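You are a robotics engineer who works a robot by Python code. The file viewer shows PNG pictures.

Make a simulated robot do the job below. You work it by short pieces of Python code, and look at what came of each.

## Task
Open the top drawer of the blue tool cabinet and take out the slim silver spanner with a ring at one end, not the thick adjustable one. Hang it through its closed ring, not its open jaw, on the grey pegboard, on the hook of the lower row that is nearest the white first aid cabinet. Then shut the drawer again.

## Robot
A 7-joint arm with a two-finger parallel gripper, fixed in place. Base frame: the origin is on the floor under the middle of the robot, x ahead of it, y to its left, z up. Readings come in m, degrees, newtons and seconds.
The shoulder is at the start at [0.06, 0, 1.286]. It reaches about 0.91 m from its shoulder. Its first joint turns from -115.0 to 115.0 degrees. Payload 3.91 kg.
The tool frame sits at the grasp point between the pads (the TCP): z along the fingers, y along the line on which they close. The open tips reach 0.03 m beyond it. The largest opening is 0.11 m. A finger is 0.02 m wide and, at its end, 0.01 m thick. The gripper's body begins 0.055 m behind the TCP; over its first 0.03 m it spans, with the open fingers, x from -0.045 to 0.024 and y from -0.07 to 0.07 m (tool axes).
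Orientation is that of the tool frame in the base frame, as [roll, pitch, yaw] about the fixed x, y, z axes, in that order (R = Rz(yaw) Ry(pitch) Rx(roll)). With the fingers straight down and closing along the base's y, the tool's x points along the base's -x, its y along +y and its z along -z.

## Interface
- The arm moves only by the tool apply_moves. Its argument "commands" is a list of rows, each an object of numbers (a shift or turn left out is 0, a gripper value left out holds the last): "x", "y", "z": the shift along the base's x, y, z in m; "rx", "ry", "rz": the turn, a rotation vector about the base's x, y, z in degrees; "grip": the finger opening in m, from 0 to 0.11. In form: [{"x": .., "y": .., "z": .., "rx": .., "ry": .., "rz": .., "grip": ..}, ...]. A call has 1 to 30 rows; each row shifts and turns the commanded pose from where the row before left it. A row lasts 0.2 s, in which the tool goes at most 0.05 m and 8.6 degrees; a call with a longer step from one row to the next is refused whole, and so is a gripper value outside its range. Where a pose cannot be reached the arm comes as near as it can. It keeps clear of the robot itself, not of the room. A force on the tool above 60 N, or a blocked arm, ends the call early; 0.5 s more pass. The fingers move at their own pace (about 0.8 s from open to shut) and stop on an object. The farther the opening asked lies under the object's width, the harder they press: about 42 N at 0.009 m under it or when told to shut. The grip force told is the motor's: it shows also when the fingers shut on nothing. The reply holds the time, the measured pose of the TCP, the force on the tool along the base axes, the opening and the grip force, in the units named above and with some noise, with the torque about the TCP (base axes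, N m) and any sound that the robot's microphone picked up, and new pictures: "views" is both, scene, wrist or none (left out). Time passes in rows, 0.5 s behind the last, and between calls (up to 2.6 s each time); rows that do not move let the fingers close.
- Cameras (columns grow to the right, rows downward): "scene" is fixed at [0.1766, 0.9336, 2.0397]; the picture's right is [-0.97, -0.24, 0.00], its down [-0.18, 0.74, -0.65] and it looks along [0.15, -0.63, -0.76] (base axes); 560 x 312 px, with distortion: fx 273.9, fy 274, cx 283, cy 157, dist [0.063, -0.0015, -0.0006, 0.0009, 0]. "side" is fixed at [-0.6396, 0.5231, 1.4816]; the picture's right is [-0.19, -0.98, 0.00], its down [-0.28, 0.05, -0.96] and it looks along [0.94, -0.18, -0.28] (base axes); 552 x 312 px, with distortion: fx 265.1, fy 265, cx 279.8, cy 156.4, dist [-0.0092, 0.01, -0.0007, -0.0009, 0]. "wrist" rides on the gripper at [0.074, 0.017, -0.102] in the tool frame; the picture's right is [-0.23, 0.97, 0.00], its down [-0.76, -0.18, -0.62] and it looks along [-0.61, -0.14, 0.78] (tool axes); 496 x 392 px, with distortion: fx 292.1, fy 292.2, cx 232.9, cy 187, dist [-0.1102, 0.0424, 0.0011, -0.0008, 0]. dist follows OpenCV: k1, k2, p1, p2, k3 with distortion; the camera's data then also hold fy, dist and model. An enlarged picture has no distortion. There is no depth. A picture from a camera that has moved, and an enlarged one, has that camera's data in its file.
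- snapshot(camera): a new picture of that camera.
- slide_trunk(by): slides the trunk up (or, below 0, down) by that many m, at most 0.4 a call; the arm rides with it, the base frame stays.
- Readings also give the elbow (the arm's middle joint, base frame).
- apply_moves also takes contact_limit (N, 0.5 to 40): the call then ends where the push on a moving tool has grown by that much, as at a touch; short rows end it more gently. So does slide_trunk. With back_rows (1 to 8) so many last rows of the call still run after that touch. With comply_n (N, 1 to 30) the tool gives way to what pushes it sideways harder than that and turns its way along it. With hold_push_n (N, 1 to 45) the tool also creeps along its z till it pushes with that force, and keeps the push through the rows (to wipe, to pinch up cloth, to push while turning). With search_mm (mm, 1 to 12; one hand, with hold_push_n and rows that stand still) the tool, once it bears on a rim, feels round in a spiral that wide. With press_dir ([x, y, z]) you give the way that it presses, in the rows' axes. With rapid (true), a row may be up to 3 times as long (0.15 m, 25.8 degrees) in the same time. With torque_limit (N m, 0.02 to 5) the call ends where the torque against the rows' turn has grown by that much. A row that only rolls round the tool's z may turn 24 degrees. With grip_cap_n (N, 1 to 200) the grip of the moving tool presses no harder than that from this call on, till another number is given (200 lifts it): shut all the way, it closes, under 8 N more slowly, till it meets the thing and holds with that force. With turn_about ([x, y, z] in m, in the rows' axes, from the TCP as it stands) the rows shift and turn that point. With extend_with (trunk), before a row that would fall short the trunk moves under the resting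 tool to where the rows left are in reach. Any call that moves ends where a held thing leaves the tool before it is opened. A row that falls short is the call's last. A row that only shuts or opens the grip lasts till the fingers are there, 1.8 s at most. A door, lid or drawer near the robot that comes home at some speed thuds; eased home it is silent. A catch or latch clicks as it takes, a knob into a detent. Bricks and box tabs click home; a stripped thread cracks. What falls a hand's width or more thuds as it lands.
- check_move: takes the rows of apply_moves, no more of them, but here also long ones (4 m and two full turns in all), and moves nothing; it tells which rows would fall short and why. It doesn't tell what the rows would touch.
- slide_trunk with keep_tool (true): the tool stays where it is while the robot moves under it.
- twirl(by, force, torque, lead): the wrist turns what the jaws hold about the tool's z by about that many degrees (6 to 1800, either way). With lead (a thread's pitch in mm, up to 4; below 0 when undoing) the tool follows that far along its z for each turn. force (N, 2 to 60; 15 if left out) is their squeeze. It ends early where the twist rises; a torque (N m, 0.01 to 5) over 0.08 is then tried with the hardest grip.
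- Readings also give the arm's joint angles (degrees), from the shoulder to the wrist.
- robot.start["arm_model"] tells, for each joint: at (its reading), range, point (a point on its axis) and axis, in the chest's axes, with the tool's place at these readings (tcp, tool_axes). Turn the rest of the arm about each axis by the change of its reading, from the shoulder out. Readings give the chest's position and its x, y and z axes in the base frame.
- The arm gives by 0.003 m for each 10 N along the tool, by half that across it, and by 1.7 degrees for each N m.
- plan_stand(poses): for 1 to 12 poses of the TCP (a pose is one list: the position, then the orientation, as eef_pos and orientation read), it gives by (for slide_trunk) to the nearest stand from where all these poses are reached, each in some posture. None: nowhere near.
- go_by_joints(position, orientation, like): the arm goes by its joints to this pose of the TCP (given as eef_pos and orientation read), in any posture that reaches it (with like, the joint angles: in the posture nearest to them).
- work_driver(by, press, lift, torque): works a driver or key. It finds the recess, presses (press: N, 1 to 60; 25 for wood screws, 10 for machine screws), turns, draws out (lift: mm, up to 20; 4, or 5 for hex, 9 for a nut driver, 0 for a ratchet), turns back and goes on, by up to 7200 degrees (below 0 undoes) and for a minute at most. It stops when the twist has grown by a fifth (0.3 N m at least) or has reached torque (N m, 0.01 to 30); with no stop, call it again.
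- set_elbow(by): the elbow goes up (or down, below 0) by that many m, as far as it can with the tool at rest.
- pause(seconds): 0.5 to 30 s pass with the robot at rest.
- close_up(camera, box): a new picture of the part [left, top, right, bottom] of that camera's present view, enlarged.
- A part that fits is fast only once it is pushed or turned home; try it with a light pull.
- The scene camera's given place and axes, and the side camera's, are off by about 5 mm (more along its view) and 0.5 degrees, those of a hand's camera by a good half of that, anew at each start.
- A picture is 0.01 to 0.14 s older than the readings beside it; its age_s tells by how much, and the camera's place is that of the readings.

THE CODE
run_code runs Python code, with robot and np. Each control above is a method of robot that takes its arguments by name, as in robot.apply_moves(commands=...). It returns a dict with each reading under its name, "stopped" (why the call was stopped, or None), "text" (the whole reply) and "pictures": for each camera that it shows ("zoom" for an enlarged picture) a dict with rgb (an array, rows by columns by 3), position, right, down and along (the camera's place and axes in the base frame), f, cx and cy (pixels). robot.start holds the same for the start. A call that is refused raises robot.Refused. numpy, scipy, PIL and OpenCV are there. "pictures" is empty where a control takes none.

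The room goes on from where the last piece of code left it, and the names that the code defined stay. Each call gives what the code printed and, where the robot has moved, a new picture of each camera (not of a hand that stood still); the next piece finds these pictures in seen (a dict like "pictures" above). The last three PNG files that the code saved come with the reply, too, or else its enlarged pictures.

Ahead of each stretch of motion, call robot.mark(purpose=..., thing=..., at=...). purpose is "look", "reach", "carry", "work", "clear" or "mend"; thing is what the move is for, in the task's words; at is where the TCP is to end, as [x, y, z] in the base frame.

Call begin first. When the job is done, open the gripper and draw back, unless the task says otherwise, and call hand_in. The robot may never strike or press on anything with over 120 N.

Request:
begin()

```text
The code runs in /workdir/runs/start0.
time_s: 0.0
eef_pos: [0.3507, 0.1286, 1.631]
orientation: [180.0, 0.0, -179.9]
wrist_force: [0.7, -0.4, -0.2]
moment: [0.01, -0.01, -0.03]
grip_width: 0.1099
grasp_force: 0.0
joint angles: [-22.1, 1.7, 1.8, 63.9, -0.1, 114.4, 23.8]
elbow: [0.1036, 0.0211, 1.6717]
trunk travel left (down, up): [-0.871, 0.119]
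chest position: [-0.0007, -0.001, 1.2866]
chest axes: [[1.0, 0.0004, -0.0001], [-0.0004, 1.0, -0.0001], [0.0001, 0.0001, 1.0]]
at 0 s; pictures: scene, wrist, side
```

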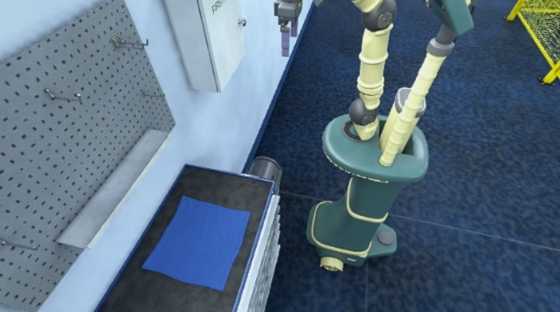

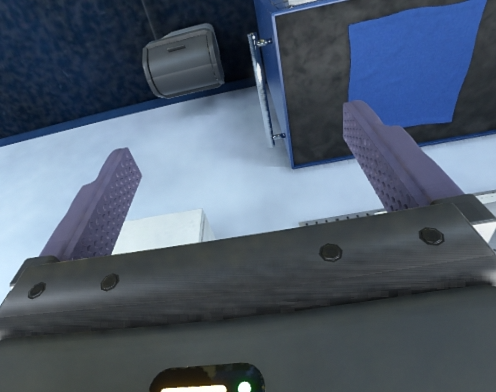

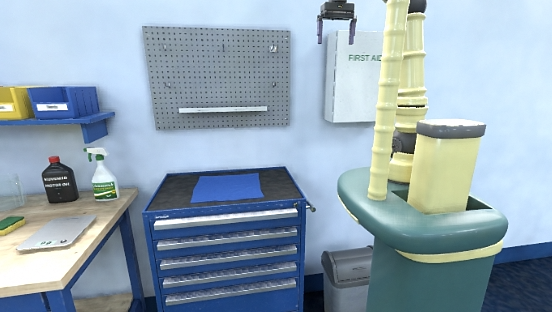

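```python
import numpy as np, cv2
from PIL import Image
print(robot.start.keys())
for k,v in robot.start.items():
    if k not in ('pictures','text'): print(k,v)
for k,v in robot.start['pictures'].items():
    print(k,{a:(b if a!='rgb' else b.shape) for a,b in v.items()})
r1=robot.close_up(camera='side',box=[130,15,310,140])
r2=robot.close_up(camera='side',box=[130,160,330,290])
r3=robot.close_up(camera='scene',box=[0,0,200,160])
for r in (r1,r2,r3): print({a:(b if a!='rgb' else b.shape) for a,b in r['pictures']['zoom'].items()})
```

```text
dict_keys(['stopped', 'text', 'time_s', 'eef_pos', 'orientation', 'wrist_force', 'moment', 'grip_width', 'grasp_force', 'joint angles', 'elbow', 'trunk travel left (down, up)', 'chest position', 'chest axes', 'pictures', 'arm_model'])
stopped None
time_s 0.0
eef_pos [0.3507, 0.1286, 1.631]
orientation [180.0, 0.0, -179.9]
wrist_force [0.7, -0.4, -0.2]
moment [0.01, -0.01, -0.03]
grip_width 0.1099
grasp_force 0.0
joint angles [-22.1, 1.7, 1.8, 63.9, -0.1, 114.4, 23.8]
elbow [0.1036, 0.0211, 1.6717]
trunk travel left (down, up) [-0.871, 0.119]
chest position [-0.0007, -0.001, 1.2866]
chest axes [[1.0, 0.0004, -0.0001], [-0.0004, 1.0, -0.0001], [0.0001, 0.0001, 1.0]]
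arm_model {'at': [-22.14, 1.69, 1.77, 63.92, -0.09, 114.39, 23.82], 'range': [[-112.0, 112.0], [-18.0, 155.0], [-147.0, 147.0], [2.0, 147.0], [-164.0, 164.0], [-115.0, 115.0], [-172.0, 172.0]], 'point': [[0.0599, -0.0001, -0.0998], [0.0598, -0.0001, 0.0002], [0.063, 0.0012, 0.1167], [0.1047, 0.0194, 0.3875], [0.1736, 0.0499, 0.4628], [0.35, 0.128, 0.5503], [0.35, 0.128, 0.4803]], 'axis': [[0.0001, 0.0001, -1.0], [-0.3769, 0.9262, 0.0], [0.0273, 0.0111, 0.9996], [-0.4054, 0.9141, 0.0009], [0.8327, 0.3689, 0.4129], [-0.4048, 0.9144, -0.0005], [0.0002, -0.0005, -1.0]], 'slides': [False, False, False, False, False, False, False], 'tcp': [0.35, 0.1279, 0.3453], 'tool_axes': [[-1.0, -0.001, -0.0002], [-0.001, 1.0, -0.0005], [0.0002, -0.0005, -1.0]]}
scene {'position': array([0.1766, 0.9336, 2.0397]), 'right': array([-0.9714, -0.2374,  0.    ]), 'down': array([-0.1813,  0.7417, -0.6458]), 'along': array([ 0.1533, -0.6274, -0.7635]), 'f': 273.9, 'cx': 283.0, 'cy': 157.0, 'fy': 274.0, 'dist': array([ 0.063 , -0.0015, -0.0006,  0.0009,  0.    ]), 'model': 'radial', 'age_s': 0.024, 'rgb': (312, 560, 3)}
wrist {'position': array([0.2788, 0.1479, 1.7329]), 'right': array([2.263e-01, 9.741e-01, 5.000e-04]), 'down': array([ 0.7629, -0.1775,  0.6216]), 'along': array([ 0.6056, -0.1403, -0.7833]), 'f': 292.1, 'cx': 232.9, 'cy': 187.0, 'fy': 292.2, 'dist': array([-0.1102,  0.0424,  0.0011, -0.0008,  0.    ]), 'model': 'radial', 'age_s': 0.035, 'rgb': (392, 496, 3)}
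side {'position': array([-0.6396,  0.5231,  1.4816]), 'right': array([-0.1864, -0.9825,  0.    ]), 'down': array([-0.2794,  0.053 , -0.9587]), 'along': array([ 0.9419, -0.1787, -0.2844]), 'f': 265.1, 'cx': 279.8, 'cy': 156.4, 'fy': 265.0, 'dist': array([-0.0092,  0.01  , -0.0007, -0.0009,  0.    ]), 'model': 'radial', 'age_s': 0.039, 'rgb': (312, 552, 3)}
{'position': array([-0.6396,  0.5231,  1.4816]), 'right': array([-0.1864, -0.9825,  0.    ]), 'down': array([-0.2794,  0.053 , -0.9587]), 'along': array([ 0.9419, -0.1787, -0.2844]), 'f': 666.2, 'cx': 426.1, 'cy': 355.7, 'age_s': 0.039, 'rgb': (315, 552, 3)}
{'position': array([-0.6396,  0.5231,  1.4816]), 'right': array([-0.1864, -0.9825,  0.    ]), 'down': array([-0.2794,  0.053 , -0.9587]), 'along': array([ 0.9419, -0.1787, -0.2844]), 'f': 638.8, 'cx': 395.8, 'cy': -8.7, 'age_s': 0.039, 'rgb': (315, 552, 3)}
{'position': array([0.1766, 0.9336, 2.0397]), 'right': array([-0.9714, -0.2374,  0.    ]), 'down': array([-0.1813,  0.7417, -0.6458]), 'along': array([ 0.1533, -0.6274, -0.7635]), 'f': 547.4, 'cx': 554.8, 'cy': 305.8, 'age_s': 0.024, 'rgb': (312, 560, 3)}
at 0 s; pictures: 002_zoom.png, 003_zoom.png, 004_zoom.png
```

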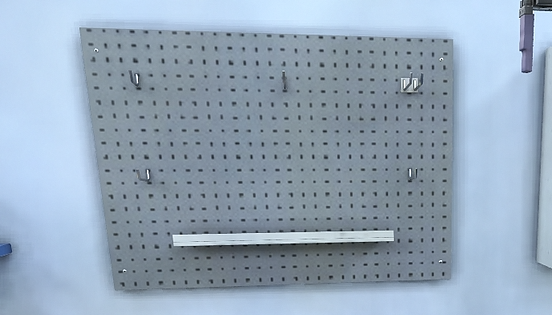

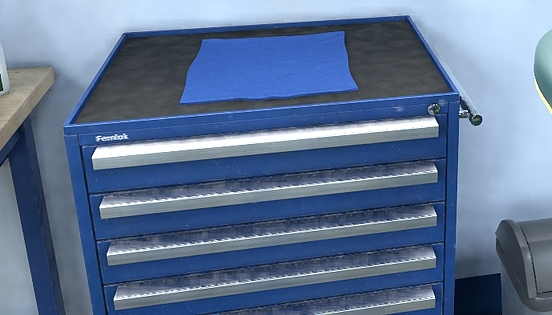

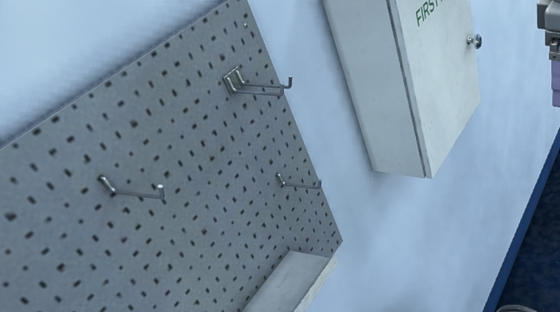

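```python
import os
from scipy.spatial.transform import Rotation as Rot
def ray(c,u,v):
    if 'dist' in c and c.get('dist') is not None:
        K=np.array([[c['f'],0,c['cx']],[0,c.get('fy',c['f']),c['cy']],[0,0,1]])
        p=cv2.undistortPoints(np.array([[[u,v]]],float),K,np.array(c['dist'],float))[0,0]
    else:
        p=np.array([(u-c['cx'])/c['f'],(v-c['cy'])/c.get('fy',c['f'])])
    d=p[0]*np.array(c['right'])+p[1]*np.array(c['down'])+np.array(c['along'])
    return np.array(c['position'],float),d/np.linalg.norm(d)
def proj(c,P):
    P=np.atleast_2d(P)-np.array(c['position'])
    Rm=np.array([c['right'],c['down'],c['along']])
    q=P@Rm.T
    K=np.array([[c['f'],0,c['cx']],[0,c.get('fy',c['f']),c['cy']],[0,0,1]])
    d=np.array(c['dist'],float) if c.get('dist') is not None else np.zeros(5)
    return cv2.projectPoints(q.reshape(-1,1,3),np.zeros(3),np.zeros(3),K,d)[0].reshape(-1,2)
def tri(*obs):
    A=np.zeros((3,3));b=np.zeros(3);rs=[]
    for c,u,v in obs:
        o,d=ray(c,u,v);M=np.eye(3)-np.outer(d,d);A+=M;b+=M@o;rs.append((o,M))
    P=np.linalg.solve(A,b)
    return P,[round(float(np.linalg.norm(M@(P-o))),4) for o,M in rs]
def hit(c,u,v,n,p0):
    o,d=ray(c,u,v);n=np.array(n,float)
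    return o+d*((np.array(p0)-o)@n)/(d@n)
def zoom(cam,box,name=None,sc=2):
    c=robot.close_up(camera=cam,box=box)['pictures']['zoom']
    if name:
        im=Image.fromarray(c['rgb']); im=im.resize((im.width*sc,im.height*sc),Image.BICUBIC); im.save(name)
    return c
np.set_printoptions(precision=4,suppress=True)
zs_h=zoom('side',[230,60,320,112],'a.png')
zc_h=zoom('scene',[105,70,195,122],'b.png')
zc_d=zoom('scene',[170,150,330,312],'c.png')
```

```text
at 0 s; pictures: a.png, b.png, c.png
```

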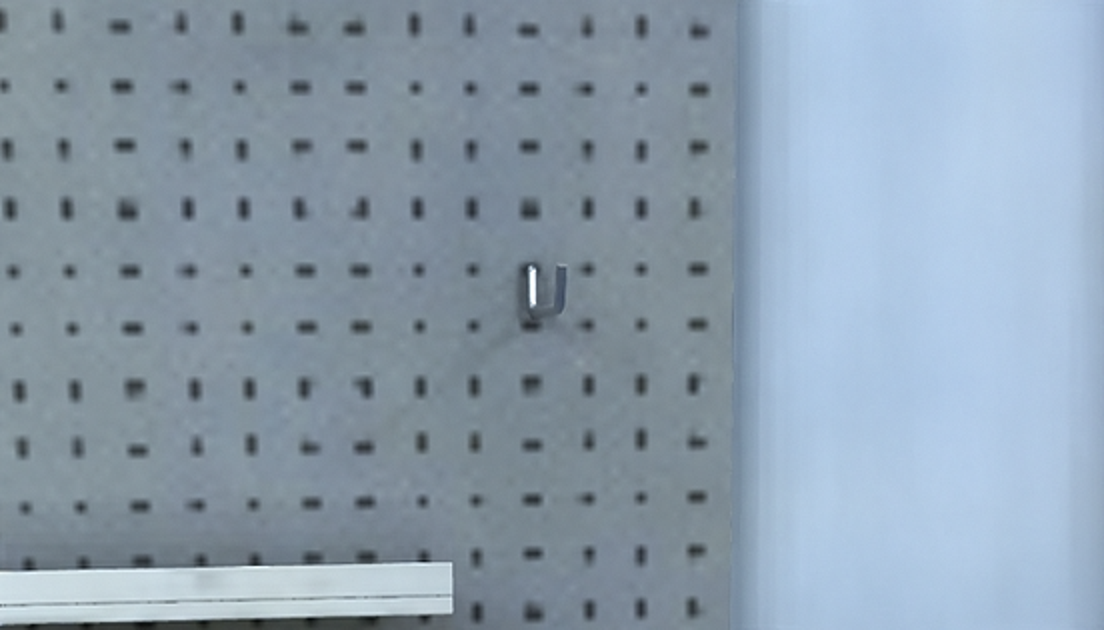

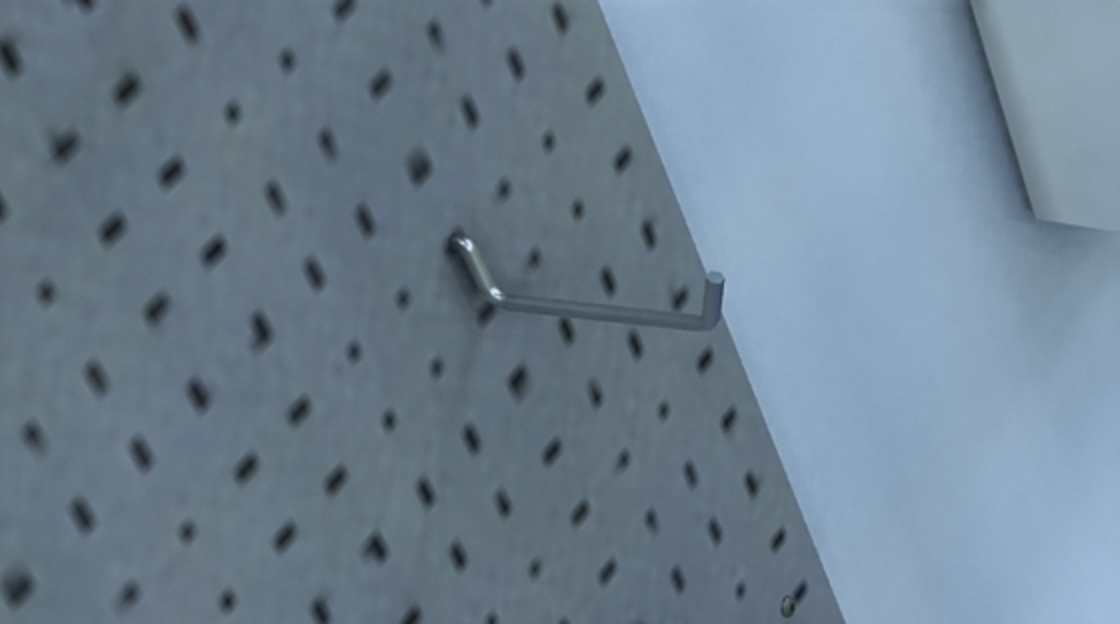

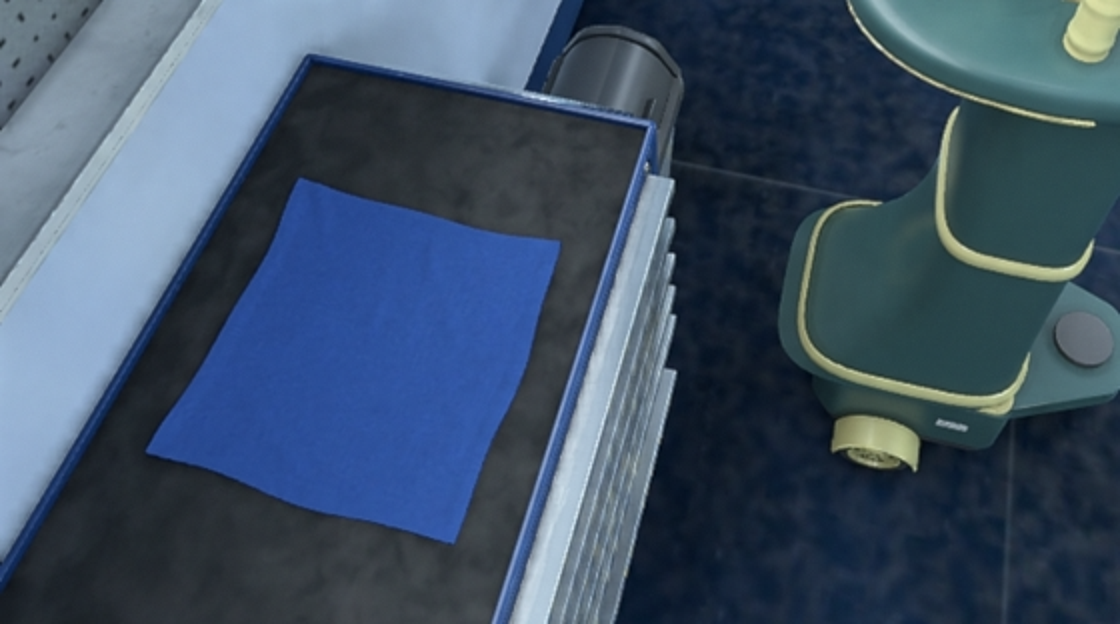

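```python
def P2(c,u,v,sc=2): return (c,(u+.5)/sc-.5,(v+.5)/sc-.5)
print('tip',tri(P2(zs_h,562,266),P2(zc_h,715,277)))
print('bend',tri(P2(zs_h,559,309),P2(zc_h,709,323)))
print('root low',tri(P2(zs_h,532,313),P2(zc_h,497,299)))
print('root top',tri(P2(zs_h,531,268),P2(zc_h,460,240)))
zs_d=zoom('side',[250,185,340,236],'a.png')
zc_d2=zoom('scene',[230,165,320,216],'b.png')
zs_d2=zoom('side',[130,195,220,246],'c.png')
```

```text
tip (array([0.7516, 0.2796, 1.4614]), [0.0002, 0.0002])
bend (array([0.76  , 0.2795, 1.4435]), [0.0002, 0.0002])
root low (array([0.83  , 0.2797, 1.4398]), [0.0001, 0.0001])
root top (array([0.834 , 0.2792, 1.4594]), [0.0003, 0.0003])
at 0 s; pictures: a.png, b.png, c.png
```

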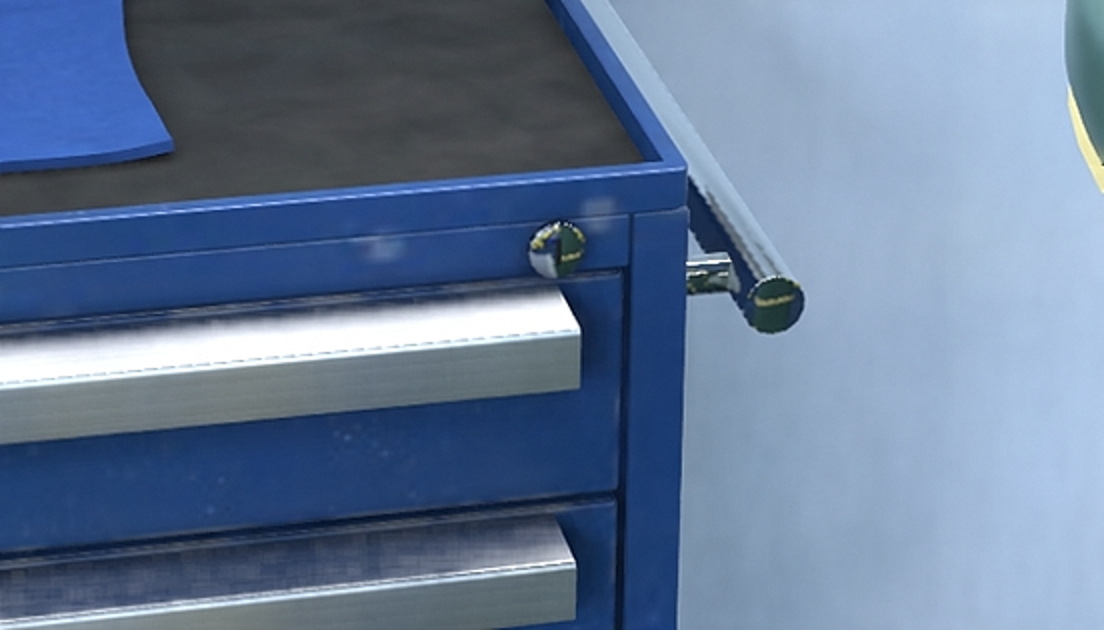

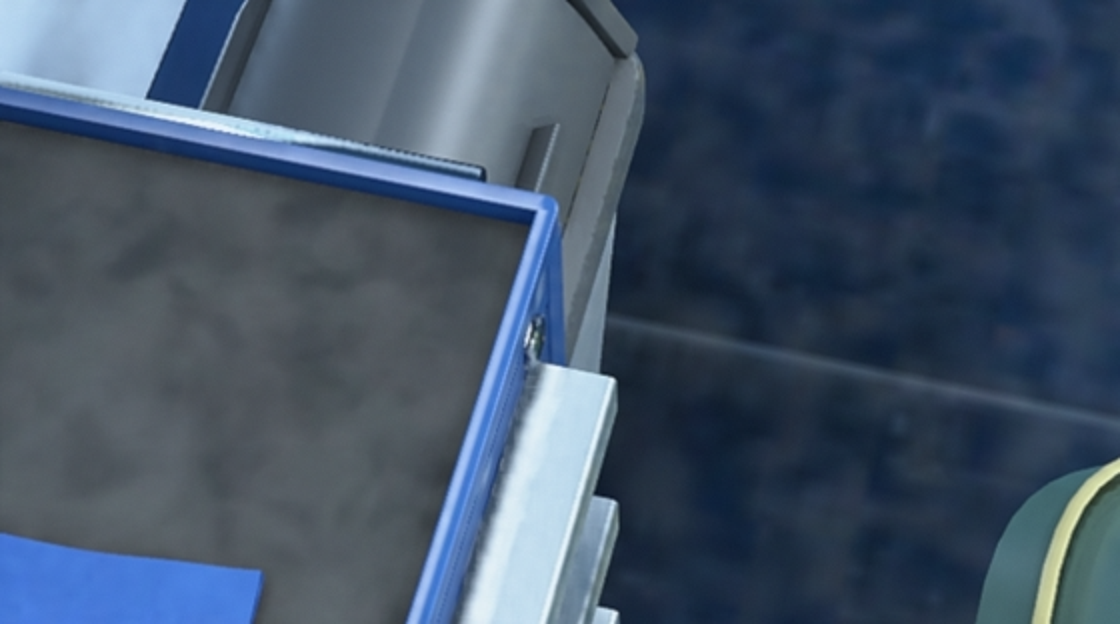

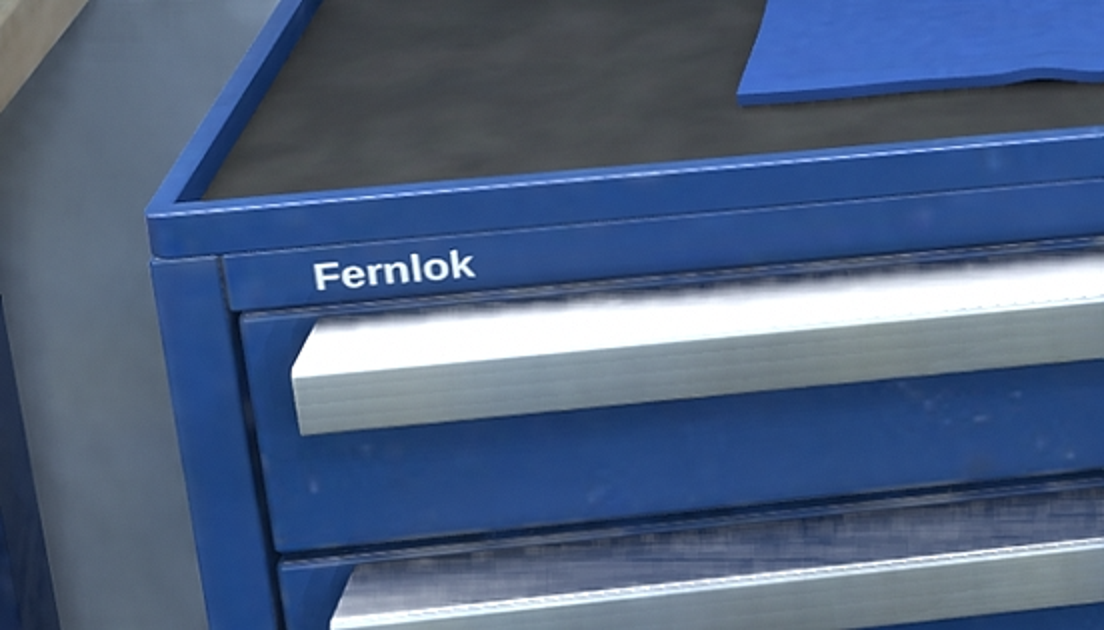

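```python
c1=tri(P2(zs_d,686,166),P2(zc_d2,555,199));print('cab top front right',c1)
h1=tri(P2(zs_d,580,331),P2(zc_d2,615,378));print('handle top front right',h1)
h2=tri(P2(zs_d,580,388),P2(zc_d2,617,410));print('handle low front right',h2)
h3=tri(P2(zs_d,555,284),P2(zc_d2,540,362));print('handle top back right',h3)
h4=tri(P2(zs_d,576,562),P2(zc_d2,616,499));print('handle2 top front right',h4)
print('cloth corner',tri(P2(zs_d,174,146),P2(zc_d2,262,571)))
print('lock',tri(P2(zs_d,557,249),P2(zc_d2,535,340)))
print('handle top front left',hit(*P2(zs_d2,292,377),[0,0,1],h1[0]))
print('cab top front left',hit(*P2(zs_d2,146,213),[0,0,1],c1[0]))
print('handle front in scene',hit(*P2(zc_d,548,622),[0,0,1],h1[0]))
print('cab front in scene',hit(*P2(zc_d,503,622),[0,0,1],c1[0]))
print('cab back right',hit(*P2(zc_d,308,54),[0,0,1],c1[0]), hit(*P2(zc_d,0,570),[0,0,1],c1[0]))
x0=c1[0][0]
for nm,uv in dict(drawer_top=(620,272),drawer_bot=(616,490),d2top=(616,498)).items(): print(nm,hit(*P2(zs_d,*uv),[1,0,0],c1[0]))
S=robot.start['pictures']
print('board corners')
zb=r1['pictures']['zoom']
for uv in [(81,28),(454,39),(450,279),(115,291)]: print(hit(zb,*uv,[1,0,0],[0.838,0,0]))
zz=r3['pictures']['zoom']
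print('shelf front right top',tri((zb,394,231),(zz,331,258)))
print('upper hook tip',tri((zb,422,74),(zz,291,78)))
zs_f=zoom('side',[310,20,400,130],'a.png')
zc_f=zoom('scene',[150,0,310,100],'b.png')
zs_r=zoom('side',[300,0,552,312],'c.png')
```

```text
cab top front right (array([0.3952, 0.2085, 0.9676]), [0.0003, 0.0003])
handle top front right (array([0.3595, 0.2563, 0.9249]), [0.0001, 0.0001])
handle low front right (array([0.3588, 0.2564, 0.9025]), [0.0005, 0.0005])
handle top back right (array([0.389 , 0.2582, 0.9283]), [0.0001, 0.0001])
handle2 top front right (array([0.3601, 0.2558, 0.8316]), [0.0001, 0.0001])
cloth corner (array([0.4567, 0.3877, 0.9627]), [0.0005, 0.0005])
lock (array([0.391 , 0.257 , 0.9412]), [0.0, 0.0])
handle top front left [0.3565 0.8379 0.9249]
cab top front left [0.3954 0.8864 0.9676]
handle front in scene [0.3552 0.7486 0.9249]
cab front in scene [0.3873 0.7652 0.9676]
cab back right [0.8544 0.2107 0.9676] [0.8498 0.8344 0.9676]
drawer_top [0.3952 0.2321 0.9275]
drawer_bot [0.3952 0.2316 0.8376]
d2top [0.3952 0.2315 0.8342]
board corners
[0.838  0.9053 1.7168]
[0.838  0.1837 1.7189]
[0.838  0.187  1.2158]
[0.838  0.9078 1.214 ]
shelf front right top (array([0.7445, 0.3323, 1.3335]), [0.0053, 0.0053])
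upper hook tip (array([0.7404, 0.2692, 1.6392]), [0.0004, 0.0004])
at 0 s; pictures: a.png, b.png, c.png
```

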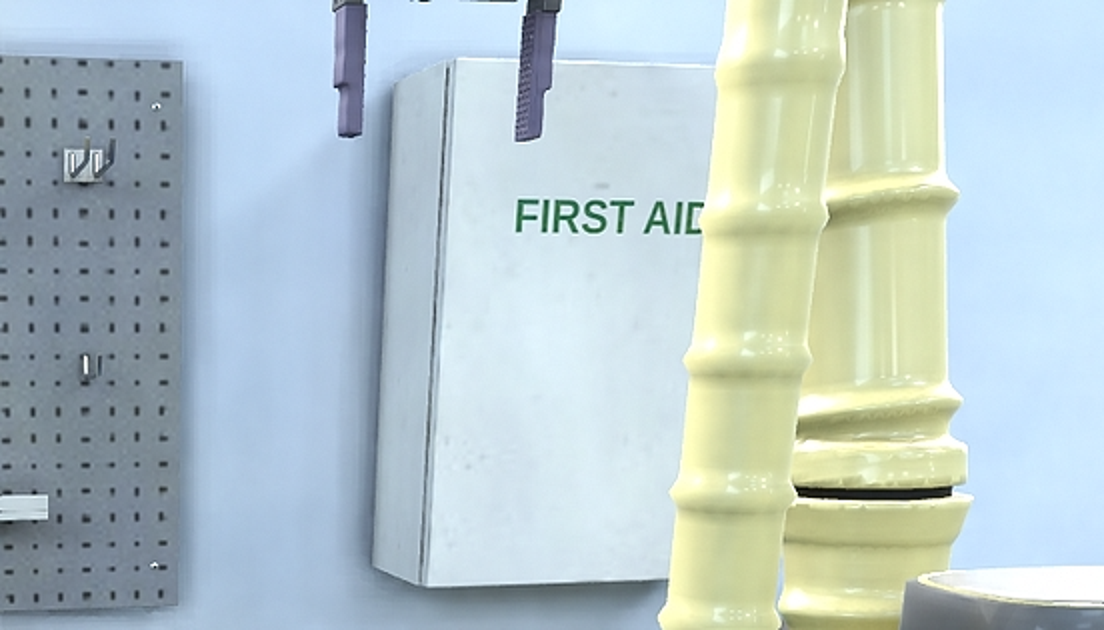

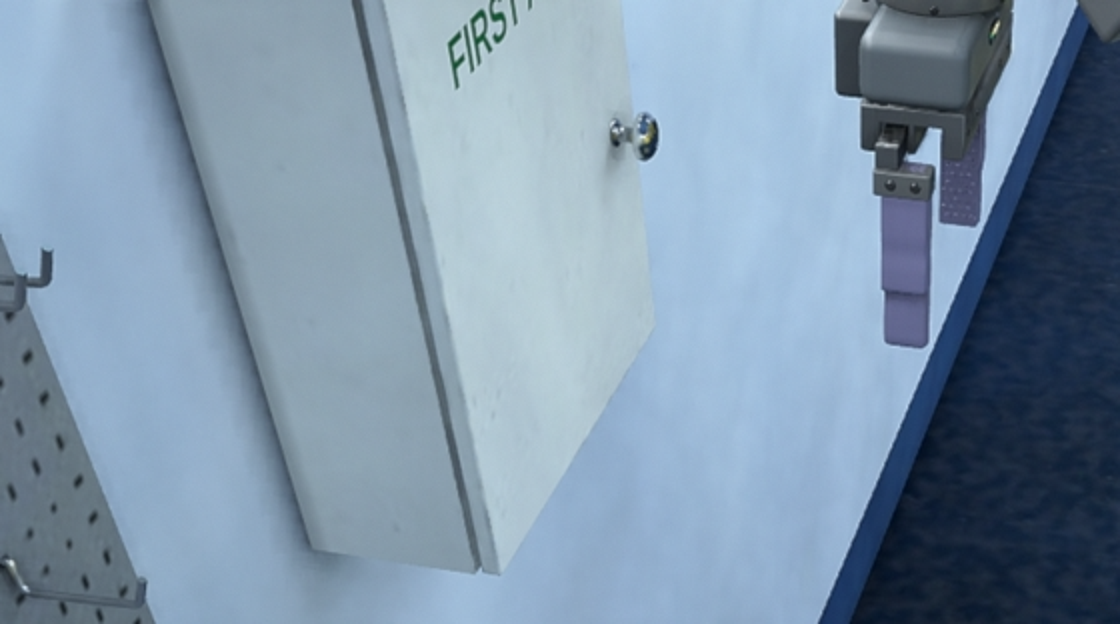

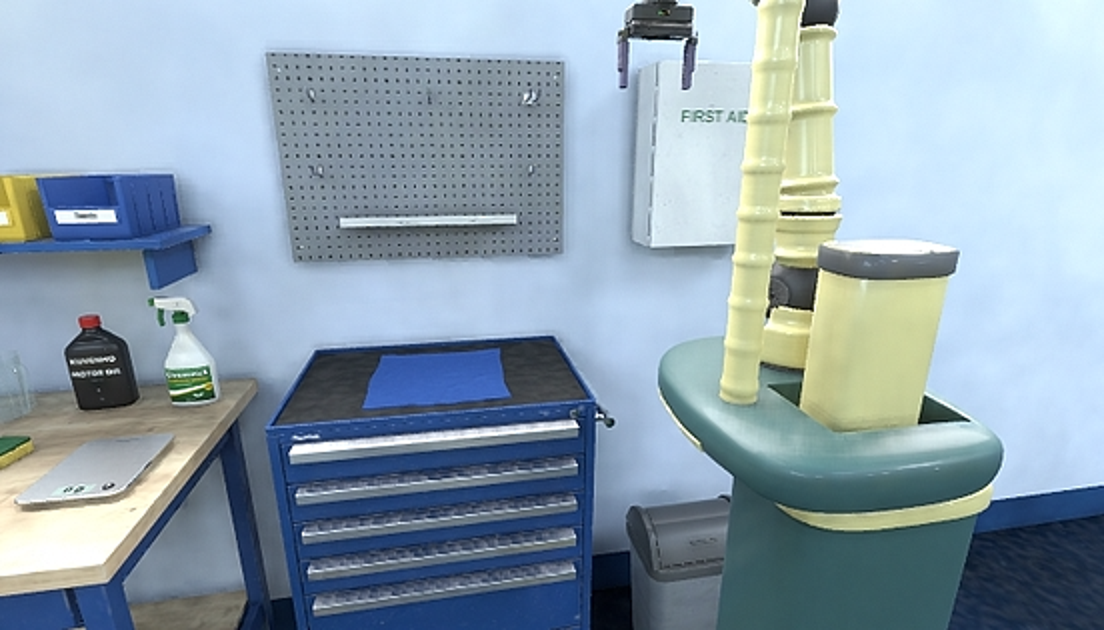

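```python
def Rm(o): return Rot.from_euler('xyz',o,degrees=True).as_matrix()
def eul(R): return Rot.from_matrix(R).as_euler('xyz',degrees=True)
def Rzx(z,x):
    z=np.array(z,float);z/=np.linalg.norm(z);x=np.array(x,float);x-=z*(x@z);x/=np.linalg.norm(x)
    return np.column_stack([x,np.cross(z,x),z])
def row(p0,R0,p1,R1,g=None):
    d=np.array(p1)-np.array(p0);rv=Rot.from_matrix(R1@R0.T).as_rotvec(degrees=True)
    r=dict(x=float(d[0]),y=float(d[1]),z=float(d[2]),rx=float(rv[0]),ry=float(rv[1]),rz=float(rv[2]))
    if g is not None: r['grip']=float(g)
    return r
p0=np.array(robot.start['eef_pos']);R0=Rm(robot.start['orientation'])
def RA(psi,s=1):
    a=np.radians(psi);return Rzx([np.cos(a),np.sin(a),0],[-s*np.sin(a),s*np.cos(a),0])
for s in (1,-1):
  for psi in (0,20,35):
    R=RA(psi,s)
    pre=np.array([0.29,0.52,0.914]);g=np.array([0.352,0.547,0.914])
    rows=[row(p0,R0,pre,R),row(pre,R,g,R)]+[dict(x=-0.05)]*7
    r=robot.check_move(commands=rows)
    print(s,psi,r['text'])
print(r.keys())
zc_t=zoom('scene',[300,60,460,200],'a.png')
zw=zoom('wrist',[220,0,340,90],'b.png')
```

```text
1 0 would fall short: row 1, 2, 3, 4, 5, 6, 7, 8, 9 (row 1: joint 7 at its end (1 is at the shoulder); short by 0.452 m and 67.0 degrees; no clear posture reaches the last pose from here; it does with the tool turned by [0.0, 30.0, 0.0] degrees about the base axes; with extend_with the robot looks for a place from which the rows are in reach)
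1 20 would fall short: row 1, 2, 3, 4, 5, 6, 7, 8, 9 (row 1: joint 2, 3, 4 at its end (1 is at the shoulder); short by 0.372 m and 50.0 degrees; the last pose is in reach with the trunk moved by -0.05 m; with extend_with the robot looks for a place from which the rows are in reach)
1 35 would fall short: row 1 (row 1: joint 4 at its end (1 is at the shoulder); short by 0.359 m and 45.0 degrees; the last pose is in reach with the trunk moved by -0.15 m; with extend_with the robot looks for a place from which the rows are in reach)
-1 0 would fall short: row 6, 7, 8, 9 (row 6: the arm would meet the robot's body; short by 0.01 m and 0.0 degrees; no clear posture reaches the last pose from here; it does with the tool turned by [0.0, 30.0, 0.0] degrees about the base axes; with extend_with the robot looks for a place from which the rows are in reach)
-1 20 would fall short: row 9 (row 9: the arm would meet the robot's body; short by 0.011 m and 0.0 degrees; the last pose is in reach with the trunk moved by -0.2 m; with extend_with the robot looks for a place from which the rows are in reach)
-1 35 every row is in reach
dict_keys(['stopped', 'text', 'every row is in reach', 'pictures'])
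at 0 s; pictures: scene, wrist, side, a.png, b.png
```

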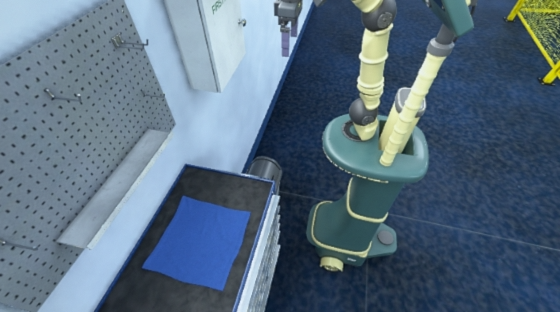

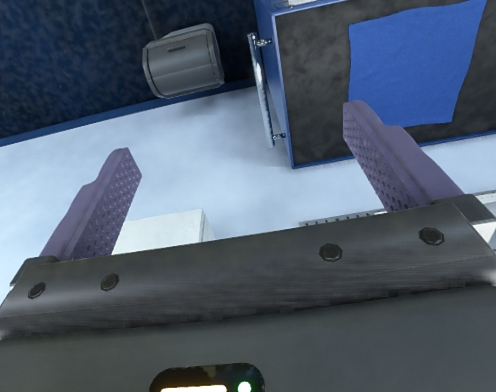

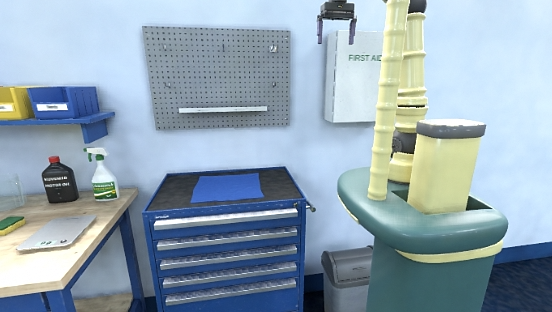

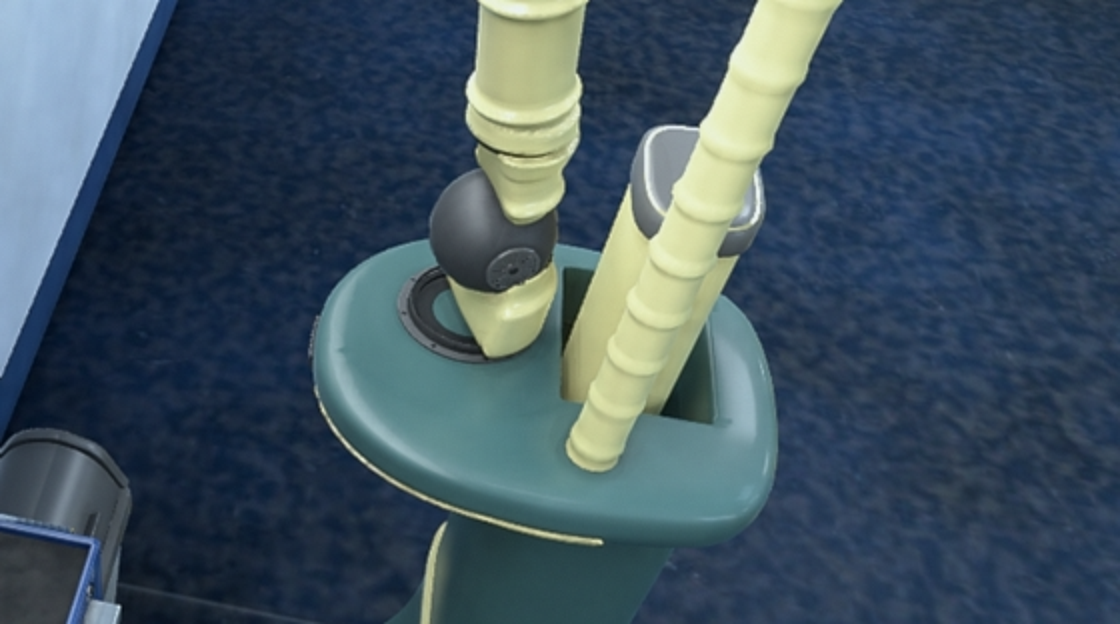

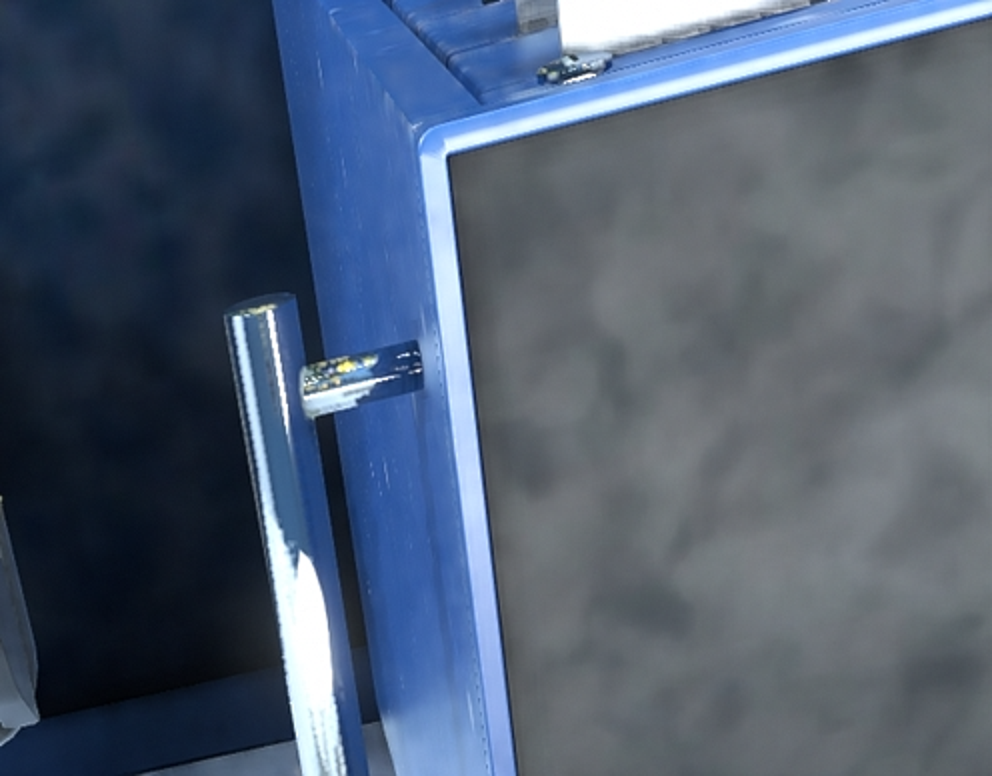

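```python
from scipy.optimize import least_squares
AM=robot.start['arm_model']
q_at=np.array(AM['at']);PT=np.array(AM['point']);AX=np.array(AM['axis']);AX/=np.linalg.norm(AX,axis=1)[:,None]
RNG=np.array(AM['range']);TCP0=np.array(AM['tcp']);TA0=np.array(AM['tool_axes']).T
CH=np.array(robot.start['chest position'])
def fk(q,dz=0):
    R=np.eye(3);t=np.zeros(3);pts=[]
    for i in range(7):
        pts.append(R@PT[i]+t)
        Ri=Rot.from_rotvec(AX[i]*np.radians(q[i]-q_at[i])).as_matrix()
        t=t+R@(PT[i]-Ri@PT[i]);R=R@Ri
    off=CH+[0,0,dz]
    return R@TCP0+t+off,R@TA0,np.array(pts)+off
def ik(p,R,q0,dz=0,w=0.002):
    def f(q):
        P,Q,_=fk(q,dz)
        return np.r_[(P-p)*100,Rot.from_matrix(Q@R.T).as_rotvec()*20,w*(q-q0)]
    s=least_squares(f,np.clip(q0,RNG[:,0]+.01,RNG[:,1]-.01),bounds=(RNG[:,0],RNG[:,1]))
    return s.x,np.linalg.norm(s.fun[:6])
print(fk(q_at)[0],fk(q_at)[2])
rng=np.random.default_rng(0)
for s in (1,-1):
  for psi in (15,35):
    for X in (0.352,0.05):
      print(s,psi,X)
      sols=[]
      for q0 in ([-60,90,0,60,90,60,0],[-60,90,0,60,-90,60,0],[-60,90,0,60,90,-60,0],[-60,90,0,60,-90,-60,0]):
        q,e=ik(np.array([X,0.547,0.914]),RA(psi,s),np.array(q0,float))
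        print('   ',q.round(0),round(e,3),fk(q)[2][3].round(2))
```

```text
[0.3493 0.1269 1.6319] [[ 0.0592 -0.0011  1.1868]
 [ 0.0591 -0.0011  1.2868]
 [ 0.0623  0.0002  1.4033]
 [ 0.104   0.0184  1.6741]
 [ 0.1729  0.0489  1.7494]
 [ 0.3493  0.127   1.8369]
 [ 0.3493  0.127   1.7669]]
1 15 0.352
    [-106.  109.  -48.   67.  115.  -47.   75.] 0.002 [-0.01  0.35  1.14]
    [ -88.   98.  -15.   67. -101.   72. -101.] 0.002 [0.08 0.38 1.2 ]
    [-80.  97.  -2.  67.  67. -82.  76.] 0.002 [0.13 0.37 1.2 ]
    [ -42.  127.   79.   67.  -26. -103.   23.] 0.001 [0.26 0.23 1.05]
1 15 0.05
    [-112.  100.    1.   56.   96.  -94.   66.] 0.002 [-0.08  0.35  1.18]
    [-110.  100.    6.   56.  -89.   97. -113.] 0.002 [-0.07  0.35  1.18]
    [-111.  100.    4.   56.   93.  -96.   67.] 0.001 [-0.08  0.35  1.18]
    [ -89.  143.  128.   56.  -58. -115.    9.] 0.004 [0.03 0.25 0.99]
1 35 0.352
    [ -37.  112.   52.   81.  164.   97. -141.] 0.004 [0.32 0.23 1.12]
    [ -96.  100.  -31.   81. -117.   64.  -74.] 0.001 [0.04 0.37 1.19]
    [-70.  94.   5.  81.  34. -89.  83.] 0.002 [0.19 0.36 1.22]
    [-30. 122.  65.  81. -31. -91.  26.] 0.001 [0.32 0.19 1.07]
1 35 0.05
    [-112.   95.    1.   77.   77.  -89.   82.] 0.002 [-0.09  0.35  1.22]
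    [-112.   95.    0.   77. -103.   89.  -98.] 0.001 [-0.08  0.35  1.22]
    [-106.   95.    8.   77.   70.  -95.   80.] 0.002 [-0.05  0.37  1.21]
    [ -67.  136.   86.   77.  -39. -115.   13.] 0.002 [0.13 0.26 1.  ]
-1 15 0.352
    [-42. 127.  79.  67. 154. 103.  23.] 0.001 [0.26 0.23 1.05]
    [ -80.   97.   -2.   67. -113.   82.   76.] 0.002 [0.13 0.37 1.2 ]
    [ -88.   98.  -15.   67.   79.  -72. -101.] 0.002 [0.08 0.38 1.2 ]
    [ -59.  103.   34.   67.   30. -102. -122.] 0.002 [0.23 0.33 1.17]
-1 15 0.05
    [-89. 143. 128.  56. 122. 115.   9.] 0.004 [0.03 0.25 0.99]
    [-111.  100.    4.   56.  -87.   96.   67.] 0.001 [-0.08  0.35  1.18]
    [-110.  100.    6.   56.   91.  -97. -113.] 0.002 [-0.07  0.35  1.18]
    [ -95.  105.   36.   56.   58. -115. -119.] 0.003 [0.01 0.36 1.15]
-1 35 0.352
    [-30. 122.  65.  81. 149.  91.  26.] 0.001 [0.32 0.19 1.07]
    [ -70.   94.    5.   81. -146.   89.   83.] 0.002 [0.19 0.36 1.22]
    [-96. 100. -31.  81.  63. -64. -74.] 0.001 [0.04 0.37 1.18]
    [ -64.   95.   14.   81.   26.  -93. -104.] 0.002 [0.22 0.35 1.21]
-1 35 0.05
    [-67. 136.  86.  77. 141. 115.  13.] 0.002 [0.13 0.26 1.  ]
    [-106.   95.    8.   77. -110.   95.   80.] 0.002 [-0.05  0.37  1.21]
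    [-112.   95.    1.   77.   77.  -89.  -98.] 0.001 [-0.08  0.35  1.22]
    [ -88.  103.   35.   77.   39. -115. -115.] 0.002 [0.05 0.37 1.17]
at 0 s; pictures: none, as the robot has not moved
```

```python
Rh=RA(30,1)
pre=np.array([0.285,0.51,0.914])
qg,e=ik(pre,Rh,np.array([-75,92,0,85,40,-85,80.]));print(qg,e)
for t in np.linspace(0,1,11):
    P,Q,pts=fk(q_at+(qg-q_at)*t);l=p0+(pre-p0)*np.clip((P-p0)@(pre-p0)/np.sum((pre-p0)**2),0,1)
    print(round(t,1),P,Q[:,2],round(np.linalg.norm(P-l),3),pts[5])
def joint_rows(qa,qb,n,dz=0):
    out=[];Pp,Qp,_=fk(qa,dz)
    for t in np.linspace(0,1,n+1)[1:]:
        P,Q,_=fk(qa+(qb-qa)*t,dz);out.append(row(Pp,Qp,P,Q));Pp,Qp=P,Q
    return out
rows=joint_rows(q_at,qg,20)
print(robot.check_move(commands=rows+[dict(x=0.067,y=0.037)]+[dict(x=-0.05)]*6)['text'])
print(robot.plan_stand(poses=[list(np.r_[0.352,0.547,0.914,eul(Rh)]),list(np.r_[0.04,0.547,0.914,eul(Rh)]),[0.25,0.55,0.87,180,0,180],list(np.r_[0.78,0.28,1.39,eul(Rzx([1,0,0],[0,0,-1]))])])['text'])
# tray outline
for uv in [(315,370),(400,492),(600,542),(720,535),(775,440)]:
    print(hit(*P2(zc_t,*uv),[0,0,1],[0,0,1.13]))
```

```text
[-77.9667  93.6191   6.2561  88.8162  47.5734 -96.2642  87.6025] 0.00019546434184842634
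0.0 [0.3493 0.1269 1.6319] [ 0.0002 -0.0005 -1.    ] 0.002 [0.3493 0.127  1.8369]
0.1 [0.4324 0.2305 1.565 ] [ 0.0966  0.1577 -0.9827] 0.108 [0.4126 0.1982 1.7664]
0.2 [0.4844 0.3413 1.4911] [ 0.1608  0.3271 -0.9312] 0.194 [0.4515 0.2742 1.6821]
0.3 [0.5088 0.4463 1.4121] [ 0.2143  0.4765 -0.8526] 0.257 [0.4649 0.3486 1.5869]
0.4 [0.511  0.535  1.3285] [ 0.2793  0.5864 -0.7604] 0.293 [0.4538 0.4147 1.4844]
0.5 [0.4964 0.5996 1.2414] [ 0.3689  0.6473 -0.667 ] 0.301 [0.4208 0.4669 1.3782]
0.6 [0.4694 0.6354 1.1537] [ 0.4832  0.6588 -0.5767] 0.282 [0.3704 0.5003 1.2719]
0.7 [0.433  0.6407 1.0706] [ 0.6113  0.6285 -0.481 ] 0.236 [0.3077 0.5118 1.1692]
0.8 [0.3895 0.6174 0.9991] [ 0.7346  0.5737 -0.3622] 0.169 [0.2389 0.4997 1.0734]
0.9 [0.3401 0.5711 0.9458] [ 0.829   0.521  -0.2033] 0.088 [0.1702 0.4643 0.9875]
1.0 [0.285 0.51  0.914] [ 0.866  0.5   -0.   ] 0.0 [0.1075 0.4074 0.914 ]
every row is in reach
solution.py:74: UserWarning: Gimbal lock detected. Setting third angle to zero since it is not possible to uniquely determine all angles.
by: -0.1
[0.2028 0.0638 1.13  ]
[0.1032 0.1995 1.13  ]
[-0.0778  0.2136  1.13  ]
[-0.1833  0.1798  1.13  ]
[-0.2417  0.0503  1.13  ]
at 0 s; pictures: scene, wrist, side
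```

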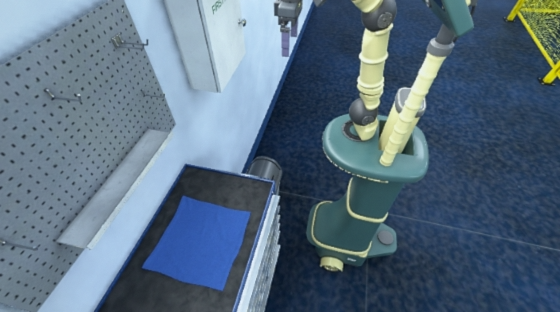

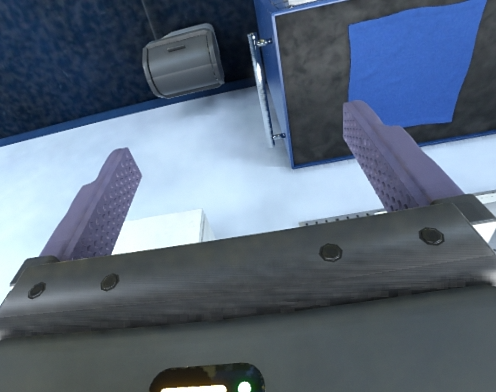

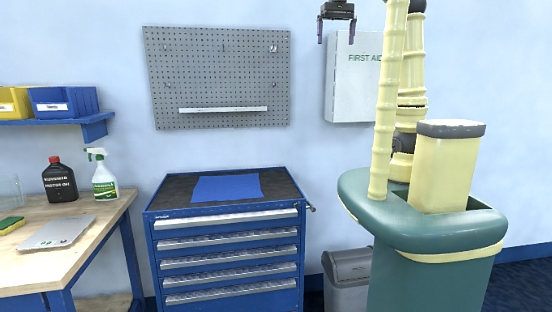

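```python
import warnings; warnings.filterwarnings('ignore')
from scipy.spatial.transform import Slerp
for nm,ps in dict(g=np.r_[0.352,0.547,0.914,eul(Rh)],pull=np.r_[0.04,0.547,0.914,eul(Rh)],pick=[0.25,0.55,0.87,180,0,180],pick2=[0.2,0.7,0.87,180,0,180],hang=np.r_[0.78,0.28,1.39,eul(Rzx([1,0,-0.02],[0,0,-1]))]).items():
    print(nm,robot.plan_stand(poses=[[float(a) for a in ps]])['text'])
def bez(C,t):
    C=[np.array(c,float) for c in C]
    while len(C)>1: C=[a*(1-t)+b*t for a,b in zip(C[:-1],C[1:])]
    return C[0]
def sl(Ra,Rb,t): return Rot.from_rotvec(Rot.from_matrix(Rb@Ra.T).as_rotvec()*t).as_matrix()@Ra
def path(fun,step=0.045,ang=7.5,ease=True,g=None,N=400):
    # fun(t)->(p,R); resample to rows of even effort with soft ends
    S_=[fun(t) for t in np.linspace(0,1,N+1)]
    c=[max(np.linalg.norm(b[0]-a[0])/step,np.degrees(np.linalg.norm(Rot.from_matrix(b[1]@a[1].T).as_rotvec()))/ang) for a,b in zip(S_[:-1],S_[1:])]
    c=np.r_[0,np.cumsum(c)];T=c[-1]
    if ease and T>1.5:
        n=int(np.ceil(T+1.0));w=np.ones(n);w[0]=0.55;w[-1]=0.45
    else:
        n=max(1,int(np.ceil(T)));w=np.ones(n)
    u=np.r_[0,np.cumsum(w)]/w.sum()*T
    ts=np.interp(u,c,np.linspace(0,1,N+1));W=[fun(t) for t in ts]
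    rows=[row(a[0],a[1],b[0],b[1],None if g is None else (g(t) if callable(g) else g)) for a,b,t in zip(W[:-1],W[1:],ts[1:])]
    return rows,W
def track(W,q,dz=0,show=True):
    for P,Q in W:
        q,e=ik(P,Q,q,dz)
        if show: print(P.round(3),Q[:,2].round(2),q.round(0),round(e,2))
    return q
f=lambda t:(bez([p0,[0.40,0.42,1.48],[0.24,0.58,1.10],pre],t),sl(R0,Rh,t))
rows,W=path(f)
print(len(rows),robot.check_move(commands=rows)['text'])
track(W,q_at);
```

```text
g by: -0.1
pull by: -0.1
pick by: -0.2
pick2 by: None
hang by: 0.1
21 every row is in reach
[0.351 0.129 1.631] [-0.  0. -1.] [-22.   2.   2.  64.  -0. 114.  24.] 0.0
[0.354 0.15  1.62 ] [ 0.02  0.03 -1.  ] [-23.   2.   3.  67.   1. 110.  28.] 0.0
[0.358 0.187 1.597] [ 0.06  0.1  -0.99] [-26.   1.   5.  72.   3. 101.  34.] 0.0
[0.36  0.222 1.572] [ 0.1   0.15 -0.98] [-28.   1.   7.  78.   4.  92.  40.] 0.0
[0.36  0.256 1.544] [ 0.14  0.21 -0.97] [-30.   0.   9.  84.   5.  81.  45.] 0.0
[0.358 0.289 1.515] [ 0.18  0.27 -0.95] [-32.   0.  11.  90.   4.  71.  51.] 0.0
[0.355 0.319 1.483] [ 0.23  0.32 -0.92] [-34.   1.  12.  97.   4.  60.  56.] 0.0
[0.351 0.348 1.451] [ 0.27  0.37 -0.89] [-36.   2.  14. 103.   1.  48.  63.] 0.0
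[0.345 0.375 1.416] [ 0.32  0.41 -0.85] [-39.   4.  15. 108.  -3.  37.  71.] 0.0
[0.339 0.4   1.381] [ 0.37  0.45 -0.81] [-44.   7.  13. 113. -12.  25.  85.] 0.0
[0.331 0.423 1.345] [ 0.41  0.49 -0.77] [-58.  10.   2. 118. -28.  15. 106.] 0.0
[0.324 0.444 1.307] [ 0.46  0.52 -0.72] [-91.  17. -33. 121. -27.   1. 113.] 0.0
[0.316 0.463 1.268] [ 0.51  0.55 -0.67] [-103.   27.  -46.  124.  -17.  -11.  113.] 0.0
[0.308 0.48  1.229] [ 0.56  0.57 -0.61] [-107.   37.  -49.  125.   -8.  -21.  114.] 0.0
[0.3   0.495 1.188] [ 0.6   0.59 -0.54] [-110.   47.  -50.  125.    1.  -29.  117.] 0.0
[0.293 0.507 1.147] [ 0.65  0.6  -0.48] [-112.   57.  -49.  124.   12.  -35.  119.] 0.0
[0.286 0.517 1.105] [ 0.69  0.6  -0.4 ] [-112.   65.  -44.  121.   26.  -40.  117.] 0.0
[0.281 0.524 1.062] [ 0.74  0.6  -0.32] [-112.   73.  -40.  116.   39.  -44.  114.] 0.0
[0.278 0.526 1.018] [ 0.78  0.58 -0.24] [-112.   81.  -37.  110.   51.  -48.  112.] 0.0
[0.277 0.524 0.975] [ 0.82  0.56 -0.14] [-112.   89.  -35.  102.   64.  -52.  109.] 0.0
[0.281 0.516 0.932] [ 0.85  0.52 -0.04] [-110.   97.  -32.   93.   74.  -58.  106.] 0.0
[0.285 0.51  0.914] [0.87 0.5  0.  ] [-109.  101.  -31.   89.   79.  -61.  105.] 0.0
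at 0 s; pictures: scene, wrist, side
```

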